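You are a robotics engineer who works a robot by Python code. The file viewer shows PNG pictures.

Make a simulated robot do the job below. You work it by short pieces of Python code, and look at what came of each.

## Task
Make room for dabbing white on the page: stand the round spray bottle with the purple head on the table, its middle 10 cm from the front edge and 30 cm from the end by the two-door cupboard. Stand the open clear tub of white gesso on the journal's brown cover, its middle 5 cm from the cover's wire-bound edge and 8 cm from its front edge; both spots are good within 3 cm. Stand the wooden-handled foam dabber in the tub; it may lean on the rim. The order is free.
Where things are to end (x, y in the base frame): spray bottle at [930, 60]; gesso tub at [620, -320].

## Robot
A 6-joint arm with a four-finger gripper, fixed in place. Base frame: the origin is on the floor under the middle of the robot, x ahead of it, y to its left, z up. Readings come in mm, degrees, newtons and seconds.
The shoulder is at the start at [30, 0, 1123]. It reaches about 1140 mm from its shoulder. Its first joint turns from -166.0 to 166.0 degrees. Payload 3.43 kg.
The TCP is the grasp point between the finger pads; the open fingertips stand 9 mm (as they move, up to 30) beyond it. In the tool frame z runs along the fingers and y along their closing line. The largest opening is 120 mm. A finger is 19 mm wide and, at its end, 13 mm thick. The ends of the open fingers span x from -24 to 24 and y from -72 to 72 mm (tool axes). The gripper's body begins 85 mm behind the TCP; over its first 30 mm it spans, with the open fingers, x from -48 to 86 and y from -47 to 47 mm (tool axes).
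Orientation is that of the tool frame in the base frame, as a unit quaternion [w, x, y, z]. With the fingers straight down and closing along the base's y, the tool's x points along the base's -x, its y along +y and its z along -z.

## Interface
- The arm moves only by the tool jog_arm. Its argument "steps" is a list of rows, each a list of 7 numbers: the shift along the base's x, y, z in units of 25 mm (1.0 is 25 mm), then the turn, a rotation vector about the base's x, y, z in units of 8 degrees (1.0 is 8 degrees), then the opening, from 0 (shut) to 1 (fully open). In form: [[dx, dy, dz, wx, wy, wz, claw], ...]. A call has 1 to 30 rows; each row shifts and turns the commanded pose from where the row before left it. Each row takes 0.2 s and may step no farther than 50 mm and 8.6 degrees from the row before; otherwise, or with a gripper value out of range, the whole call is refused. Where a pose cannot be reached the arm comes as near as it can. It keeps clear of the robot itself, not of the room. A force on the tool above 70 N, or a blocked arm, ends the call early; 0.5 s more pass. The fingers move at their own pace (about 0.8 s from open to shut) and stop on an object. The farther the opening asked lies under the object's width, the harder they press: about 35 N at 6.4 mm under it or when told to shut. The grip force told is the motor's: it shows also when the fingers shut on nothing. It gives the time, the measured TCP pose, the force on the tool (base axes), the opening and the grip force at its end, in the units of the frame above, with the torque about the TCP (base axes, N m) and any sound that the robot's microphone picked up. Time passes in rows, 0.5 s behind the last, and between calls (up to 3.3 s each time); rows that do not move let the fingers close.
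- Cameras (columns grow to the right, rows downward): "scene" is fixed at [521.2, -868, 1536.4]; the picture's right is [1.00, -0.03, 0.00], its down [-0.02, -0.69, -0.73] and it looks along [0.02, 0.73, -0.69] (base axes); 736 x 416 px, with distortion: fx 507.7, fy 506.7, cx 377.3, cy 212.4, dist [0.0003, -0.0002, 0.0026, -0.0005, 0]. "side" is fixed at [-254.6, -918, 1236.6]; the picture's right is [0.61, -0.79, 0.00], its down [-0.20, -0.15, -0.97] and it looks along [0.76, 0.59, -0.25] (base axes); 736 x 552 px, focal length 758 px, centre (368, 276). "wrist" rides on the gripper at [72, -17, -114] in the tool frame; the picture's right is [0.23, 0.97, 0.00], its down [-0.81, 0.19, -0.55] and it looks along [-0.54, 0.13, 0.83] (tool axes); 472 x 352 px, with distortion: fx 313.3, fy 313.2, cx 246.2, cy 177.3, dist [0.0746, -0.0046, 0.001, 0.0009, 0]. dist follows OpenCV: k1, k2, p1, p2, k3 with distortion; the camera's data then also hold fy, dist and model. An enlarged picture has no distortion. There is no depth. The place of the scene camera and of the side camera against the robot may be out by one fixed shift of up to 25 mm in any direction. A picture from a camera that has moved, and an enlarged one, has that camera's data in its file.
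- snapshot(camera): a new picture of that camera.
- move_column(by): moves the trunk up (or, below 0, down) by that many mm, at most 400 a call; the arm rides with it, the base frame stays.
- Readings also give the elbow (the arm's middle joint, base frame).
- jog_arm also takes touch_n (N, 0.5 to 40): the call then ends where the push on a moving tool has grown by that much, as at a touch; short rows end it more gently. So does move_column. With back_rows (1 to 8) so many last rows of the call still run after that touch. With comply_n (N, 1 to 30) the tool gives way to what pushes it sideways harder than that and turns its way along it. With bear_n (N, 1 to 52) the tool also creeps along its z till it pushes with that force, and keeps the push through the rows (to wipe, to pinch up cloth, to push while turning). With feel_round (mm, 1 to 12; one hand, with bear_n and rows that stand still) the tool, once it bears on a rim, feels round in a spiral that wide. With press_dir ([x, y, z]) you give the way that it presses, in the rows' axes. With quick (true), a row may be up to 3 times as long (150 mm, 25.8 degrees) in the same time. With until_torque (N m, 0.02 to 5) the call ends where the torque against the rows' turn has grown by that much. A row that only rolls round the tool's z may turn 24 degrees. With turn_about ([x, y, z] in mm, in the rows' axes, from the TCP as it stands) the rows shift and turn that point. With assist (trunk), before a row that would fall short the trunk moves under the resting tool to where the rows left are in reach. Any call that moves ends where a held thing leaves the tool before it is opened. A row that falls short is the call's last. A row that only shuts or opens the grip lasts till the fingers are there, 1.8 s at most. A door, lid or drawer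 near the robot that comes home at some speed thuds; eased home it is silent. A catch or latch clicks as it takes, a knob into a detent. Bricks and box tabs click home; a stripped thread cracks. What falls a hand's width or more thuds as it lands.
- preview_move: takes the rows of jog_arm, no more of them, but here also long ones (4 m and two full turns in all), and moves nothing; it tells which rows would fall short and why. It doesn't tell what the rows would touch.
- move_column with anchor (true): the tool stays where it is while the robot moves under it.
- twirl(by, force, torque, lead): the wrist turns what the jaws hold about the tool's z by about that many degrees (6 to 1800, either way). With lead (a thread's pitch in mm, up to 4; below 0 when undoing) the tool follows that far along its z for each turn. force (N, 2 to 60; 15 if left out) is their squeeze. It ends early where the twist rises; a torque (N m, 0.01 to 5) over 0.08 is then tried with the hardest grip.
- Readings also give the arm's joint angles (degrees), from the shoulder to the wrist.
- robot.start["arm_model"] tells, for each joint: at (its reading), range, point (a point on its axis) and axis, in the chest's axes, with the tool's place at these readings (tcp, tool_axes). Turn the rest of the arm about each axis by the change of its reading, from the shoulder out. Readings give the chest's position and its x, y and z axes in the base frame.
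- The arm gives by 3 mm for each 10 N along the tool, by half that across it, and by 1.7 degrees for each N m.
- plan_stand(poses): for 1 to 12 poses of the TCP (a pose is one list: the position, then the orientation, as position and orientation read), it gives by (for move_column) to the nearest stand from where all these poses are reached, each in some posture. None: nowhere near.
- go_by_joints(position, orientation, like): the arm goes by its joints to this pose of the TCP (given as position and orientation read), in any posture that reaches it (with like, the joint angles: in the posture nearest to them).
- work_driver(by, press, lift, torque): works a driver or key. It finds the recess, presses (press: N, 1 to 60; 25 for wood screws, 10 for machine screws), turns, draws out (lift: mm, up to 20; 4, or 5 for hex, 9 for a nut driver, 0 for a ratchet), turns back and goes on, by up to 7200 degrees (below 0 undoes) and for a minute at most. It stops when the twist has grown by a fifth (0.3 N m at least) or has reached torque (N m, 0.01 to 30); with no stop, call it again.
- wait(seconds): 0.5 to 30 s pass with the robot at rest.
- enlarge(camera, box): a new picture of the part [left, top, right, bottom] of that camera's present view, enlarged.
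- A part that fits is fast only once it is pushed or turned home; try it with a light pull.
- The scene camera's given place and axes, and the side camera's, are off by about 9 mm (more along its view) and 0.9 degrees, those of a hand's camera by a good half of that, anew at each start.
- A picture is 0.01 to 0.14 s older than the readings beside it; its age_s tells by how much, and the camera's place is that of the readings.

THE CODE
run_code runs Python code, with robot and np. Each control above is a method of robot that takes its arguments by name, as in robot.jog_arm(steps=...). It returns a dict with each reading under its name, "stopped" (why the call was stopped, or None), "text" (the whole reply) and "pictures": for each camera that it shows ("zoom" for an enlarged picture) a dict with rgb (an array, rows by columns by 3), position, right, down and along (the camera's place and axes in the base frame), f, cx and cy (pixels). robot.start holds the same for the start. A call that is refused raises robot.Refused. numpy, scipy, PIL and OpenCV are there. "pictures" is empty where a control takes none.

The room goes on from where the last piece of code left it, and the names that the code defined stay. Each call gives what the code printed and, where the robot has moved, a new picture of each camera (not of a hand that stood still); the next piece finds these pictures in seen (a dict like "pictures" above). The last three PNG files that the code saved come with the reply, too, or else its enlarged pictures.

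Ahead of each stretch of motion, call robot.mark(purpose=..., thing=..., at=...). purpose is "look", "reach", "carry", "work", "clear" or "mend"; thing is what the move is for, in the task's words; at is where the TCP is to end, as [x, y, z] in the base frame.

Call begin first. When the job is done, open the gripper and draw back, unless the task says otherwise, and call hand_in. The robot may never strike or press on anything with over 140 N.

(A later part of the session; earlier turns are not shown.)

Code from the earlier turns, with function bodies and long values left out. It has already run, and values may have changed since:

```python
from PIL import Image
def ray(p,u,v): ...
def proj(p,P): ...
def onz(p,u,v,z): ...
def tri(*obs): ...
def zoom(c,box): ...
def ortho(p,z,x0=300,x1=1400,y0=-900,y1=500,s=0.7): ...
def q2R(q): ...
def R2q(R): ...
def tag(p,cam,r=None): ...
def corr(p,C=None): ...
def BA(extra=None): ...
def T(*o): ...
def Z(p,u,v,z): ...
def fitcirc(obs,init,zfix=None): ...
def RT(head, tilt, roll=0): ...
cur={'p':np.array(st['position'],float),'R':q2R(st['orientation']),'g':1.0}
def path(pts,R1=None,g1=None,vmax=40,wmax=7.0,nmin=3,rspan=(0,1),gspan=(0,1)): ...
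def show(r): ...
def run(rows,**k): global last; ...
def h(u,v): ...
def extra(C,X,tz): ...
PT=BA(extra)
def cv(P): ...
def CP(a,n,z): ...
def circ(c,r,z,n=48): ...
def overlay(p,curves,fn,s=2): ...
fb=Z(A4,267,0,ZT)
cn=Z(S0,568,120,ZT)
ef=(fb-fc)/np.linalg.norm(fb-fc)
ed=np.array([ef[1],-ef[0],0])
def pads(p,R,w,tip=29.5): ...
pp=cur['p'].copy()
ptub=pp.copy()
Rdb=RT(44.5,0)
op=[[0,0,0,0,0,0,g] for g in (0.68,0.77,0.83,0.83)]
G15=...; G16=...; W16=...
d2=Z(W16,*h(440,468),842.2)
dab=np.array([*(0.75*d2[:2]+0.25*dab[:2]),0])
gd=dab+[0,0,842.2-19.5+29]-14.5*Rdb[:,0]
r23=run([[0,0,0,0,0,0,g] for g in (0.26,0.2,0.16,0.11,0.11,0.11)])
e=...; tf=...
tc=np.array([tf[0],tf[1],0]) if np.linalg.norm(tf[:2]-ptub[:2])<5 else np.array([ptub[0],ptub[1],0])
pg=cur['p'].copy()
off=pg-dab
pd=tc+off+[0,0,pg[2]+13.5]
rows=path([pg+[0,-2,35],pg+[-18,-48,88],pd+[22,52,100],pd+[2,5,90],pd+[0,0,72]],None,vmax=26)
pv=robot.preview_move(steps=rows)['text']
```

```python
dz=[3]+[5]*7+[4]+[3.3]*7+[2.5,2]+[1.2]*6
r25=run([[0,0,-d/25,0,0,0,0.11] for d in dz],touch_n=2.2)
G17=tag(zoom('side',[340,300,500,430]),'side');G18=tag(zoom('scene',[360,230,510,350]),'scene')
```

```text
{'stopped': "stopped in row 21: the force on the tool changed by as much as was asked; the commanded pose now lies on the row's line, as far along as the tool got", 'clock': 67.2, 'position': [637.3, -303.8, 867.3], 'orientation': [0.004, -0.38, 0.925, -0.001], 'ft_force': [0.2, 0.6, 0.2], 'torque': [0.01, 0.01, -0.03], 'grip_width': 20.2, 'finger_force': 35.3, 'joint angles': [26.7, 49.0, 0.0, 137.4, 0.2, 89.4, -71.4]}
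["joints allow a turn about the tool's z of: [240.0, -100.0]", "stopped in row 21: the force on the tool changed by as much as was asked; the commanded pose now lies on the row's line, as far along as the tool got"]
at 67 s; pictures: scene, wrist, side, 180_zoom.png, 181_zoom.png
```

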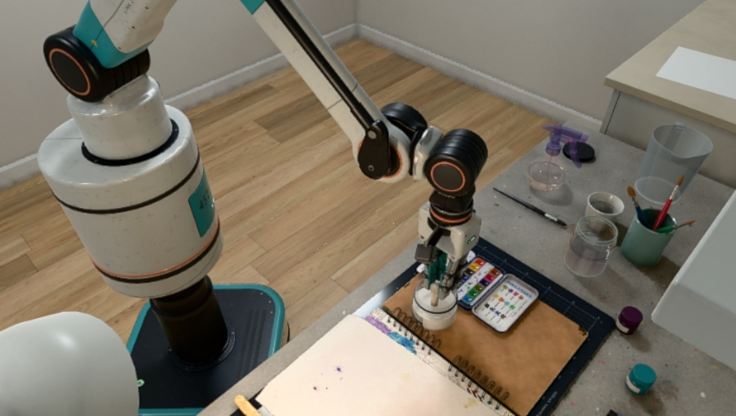

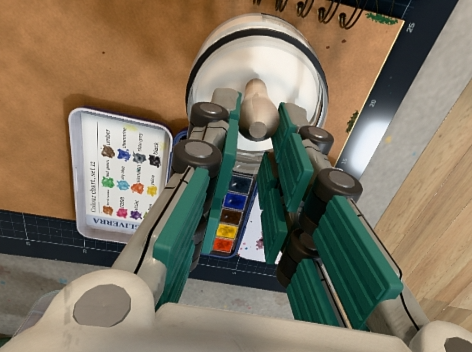

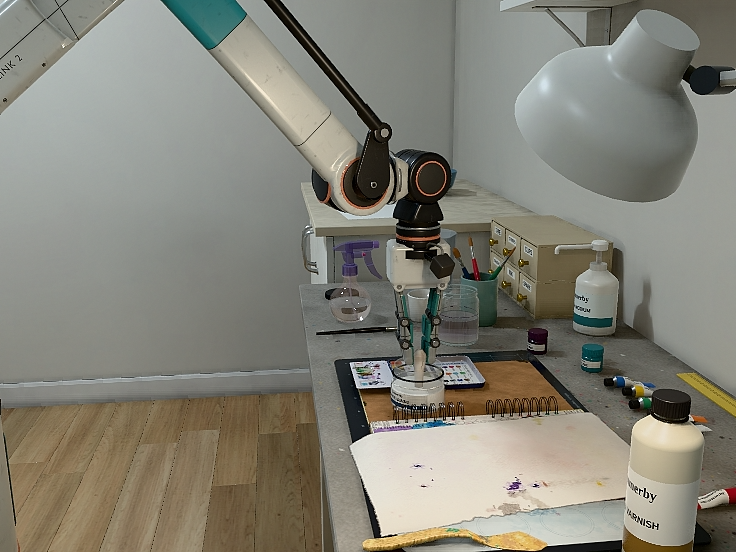

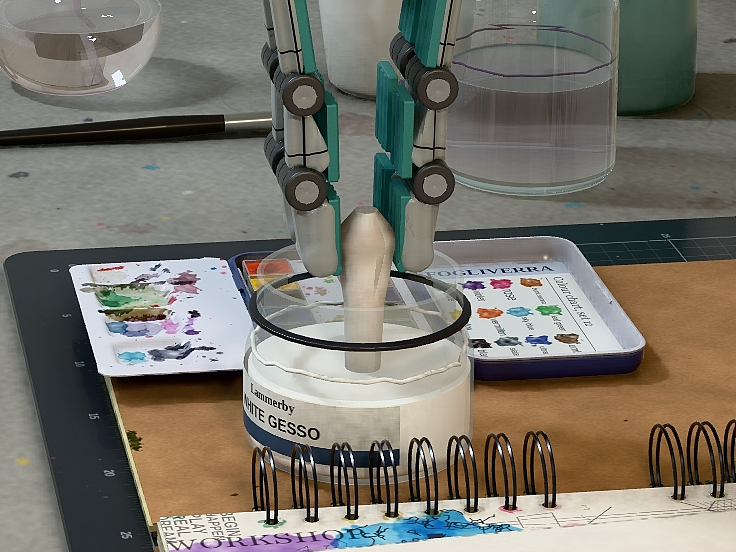

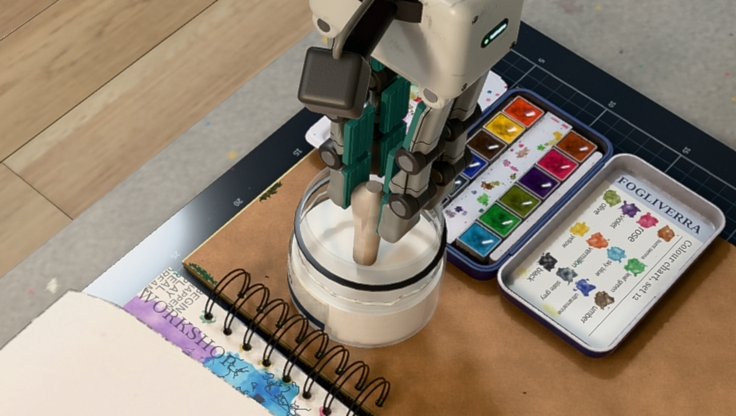

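```python
pp=cur['p'].copy();pe=pp+[-70,15,150]
robot.mark(purpose='clear',thing='foam dabber',at=[float(a) for a in pe.round()])
r26=run([[0,0,0,0,0,0,g] for g in (0.18,0.26,0.36,0.42)])
r27=run(path([pp+[0,0,45],pp+[-15,3,100],pe],None,1.0,vmax=28,gspan=(0.1,0.9)))
G17=tag(zoom('side',[300,225,520,430]),'side');G18=tag(zoom('scene',[360,230,510,350]),'scene');G19=tag(zoom('scene',[480,110,620,220]),'scene')
```

```text
{'stopped': None, 'clock': 68.3, 'position': [638.6, -303.7, 867.3], 'orientation': [0.001, -0.381, 0.925, -0.003], 'ft_force': [-0.3, 0.8, -0.3], 'torque': [0.02, 0.0, -0.01], 'grip_width': 50.5, 'finger_force': 0.1, 'joint angles': [26.6, 49.1, 0.0, 137.3, 0.0, 89.5, -71.3]}
['mean force: [0.1, -0.01, -0.05]', "joints allow a turn about the tool's z of: [240.0, -100.0]"]
{'stopped': None, 'clock': 70.4, 'position': [567.8, -288.6, 1017.4], 'orientation': [0.002, -0.38, 0.925, -0.004], 'ft_force': [0.8, -0.2, 0.0], 'torque': [0.0, -0.01, 0.01], 'grip_width': 119.6, 'finger_force': 0.1, 'joint angles': [28.3, 28.0, 0.0, 126.4, 0.0, 89.3, -73.0]}
["joints allow a turn about the tool's z of: [240.0, -100.0]"]
at 70 s; pictures: scene, wrist, side, 185_zoom.png, 186_zoom.png, 187_zoom.png
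```

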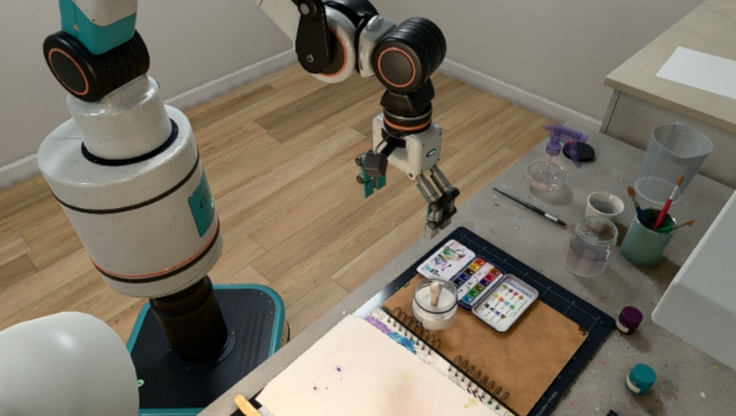

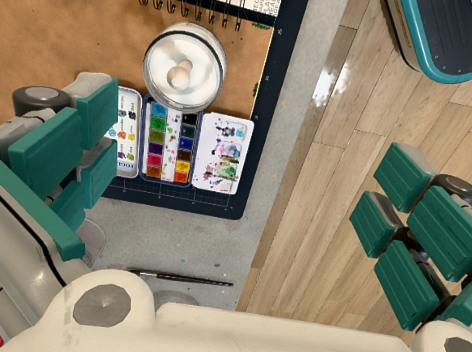

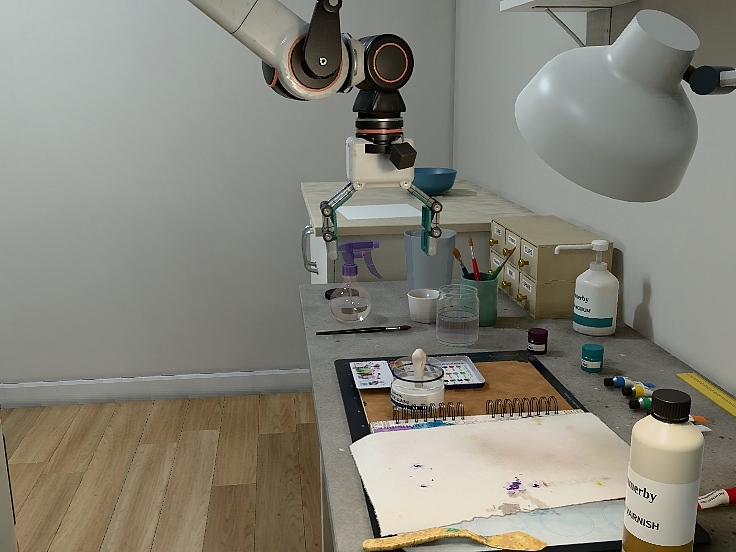

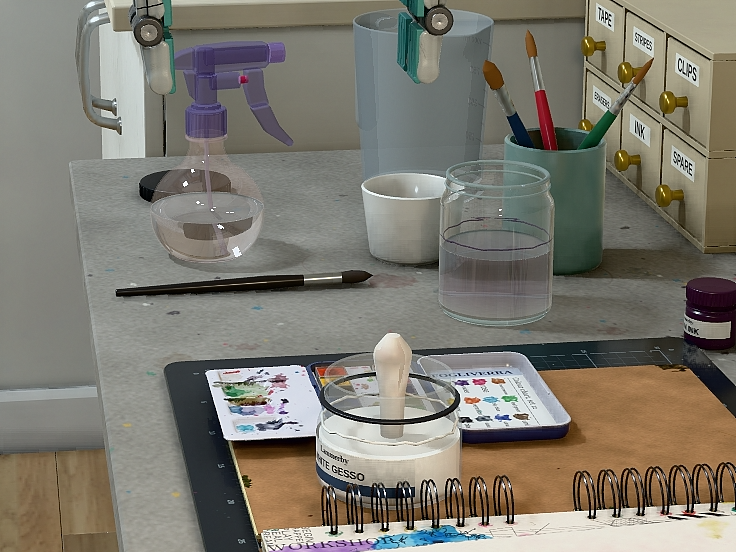

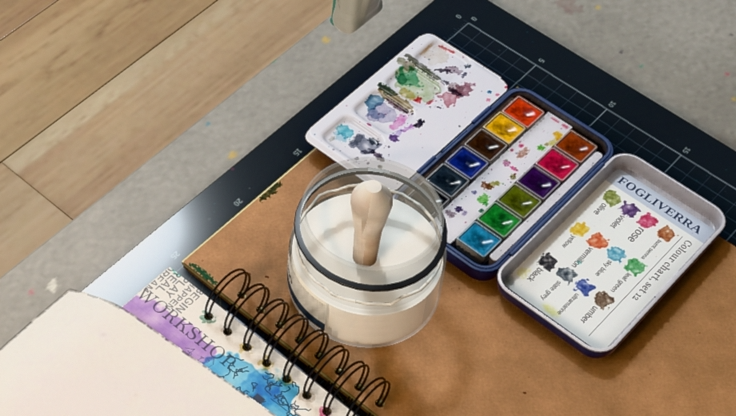

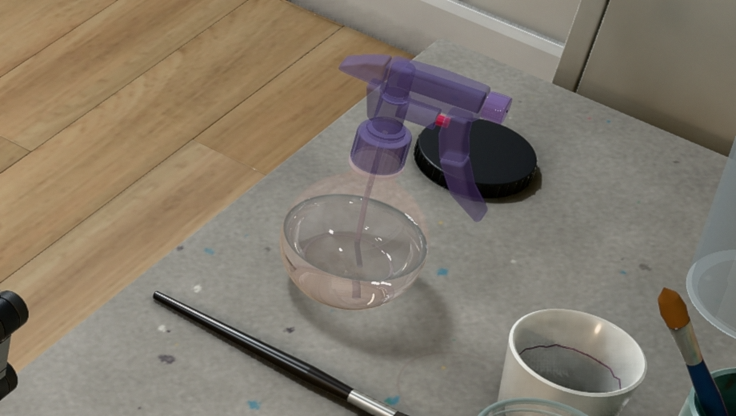

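```python
b,e=T((G19,355,238),(G17,207,209));print('bottle',b,e,'front',(b-fb)@ed,'end',(cn-b)@ef)
tf,e=fitcirc([(G17,[(322,398),(390,373),(459,398),(390,422)]),(G18,[(298,226),(370,288),(444,232)])],[628,-311,820,37]);print('tub',tf,e,cv(tf[:3]))
print('dabber top',T((G18,372,186),(G17,393,336)))
print('paint box shift',Z(G18,580,229,771.6)-PT['pyel'],Z(G18,608,310,770.6)-PT['pumb'],'cover corner',Z(G18,184,265,767.2)-PT['ccorner'],'brush',Z(G19,154,295,760.9)-PT['brush'])
```

```text
bottle [928.3  61.  793.6] [0.1, 0.1] front 96.14484942478342 end 296.1441604840743
tub [ 628.6 -312.7  820.5   37.2] 0.8 [81.1 53.  51.6]
dabber top (array([ 626. , -315.8,  857.4]), [0.2, 0.2])
paint box shift [16.721 16.339  0.026] [17.282 10.015  0.013] cover corner [ 0.026 -1.377 -0.037] brush [-0.62  -0.016 -0.037]
at 70 s; pictures: none, as the robot has not moved
```

Request:
hand_in()

```text
Handed in.
```

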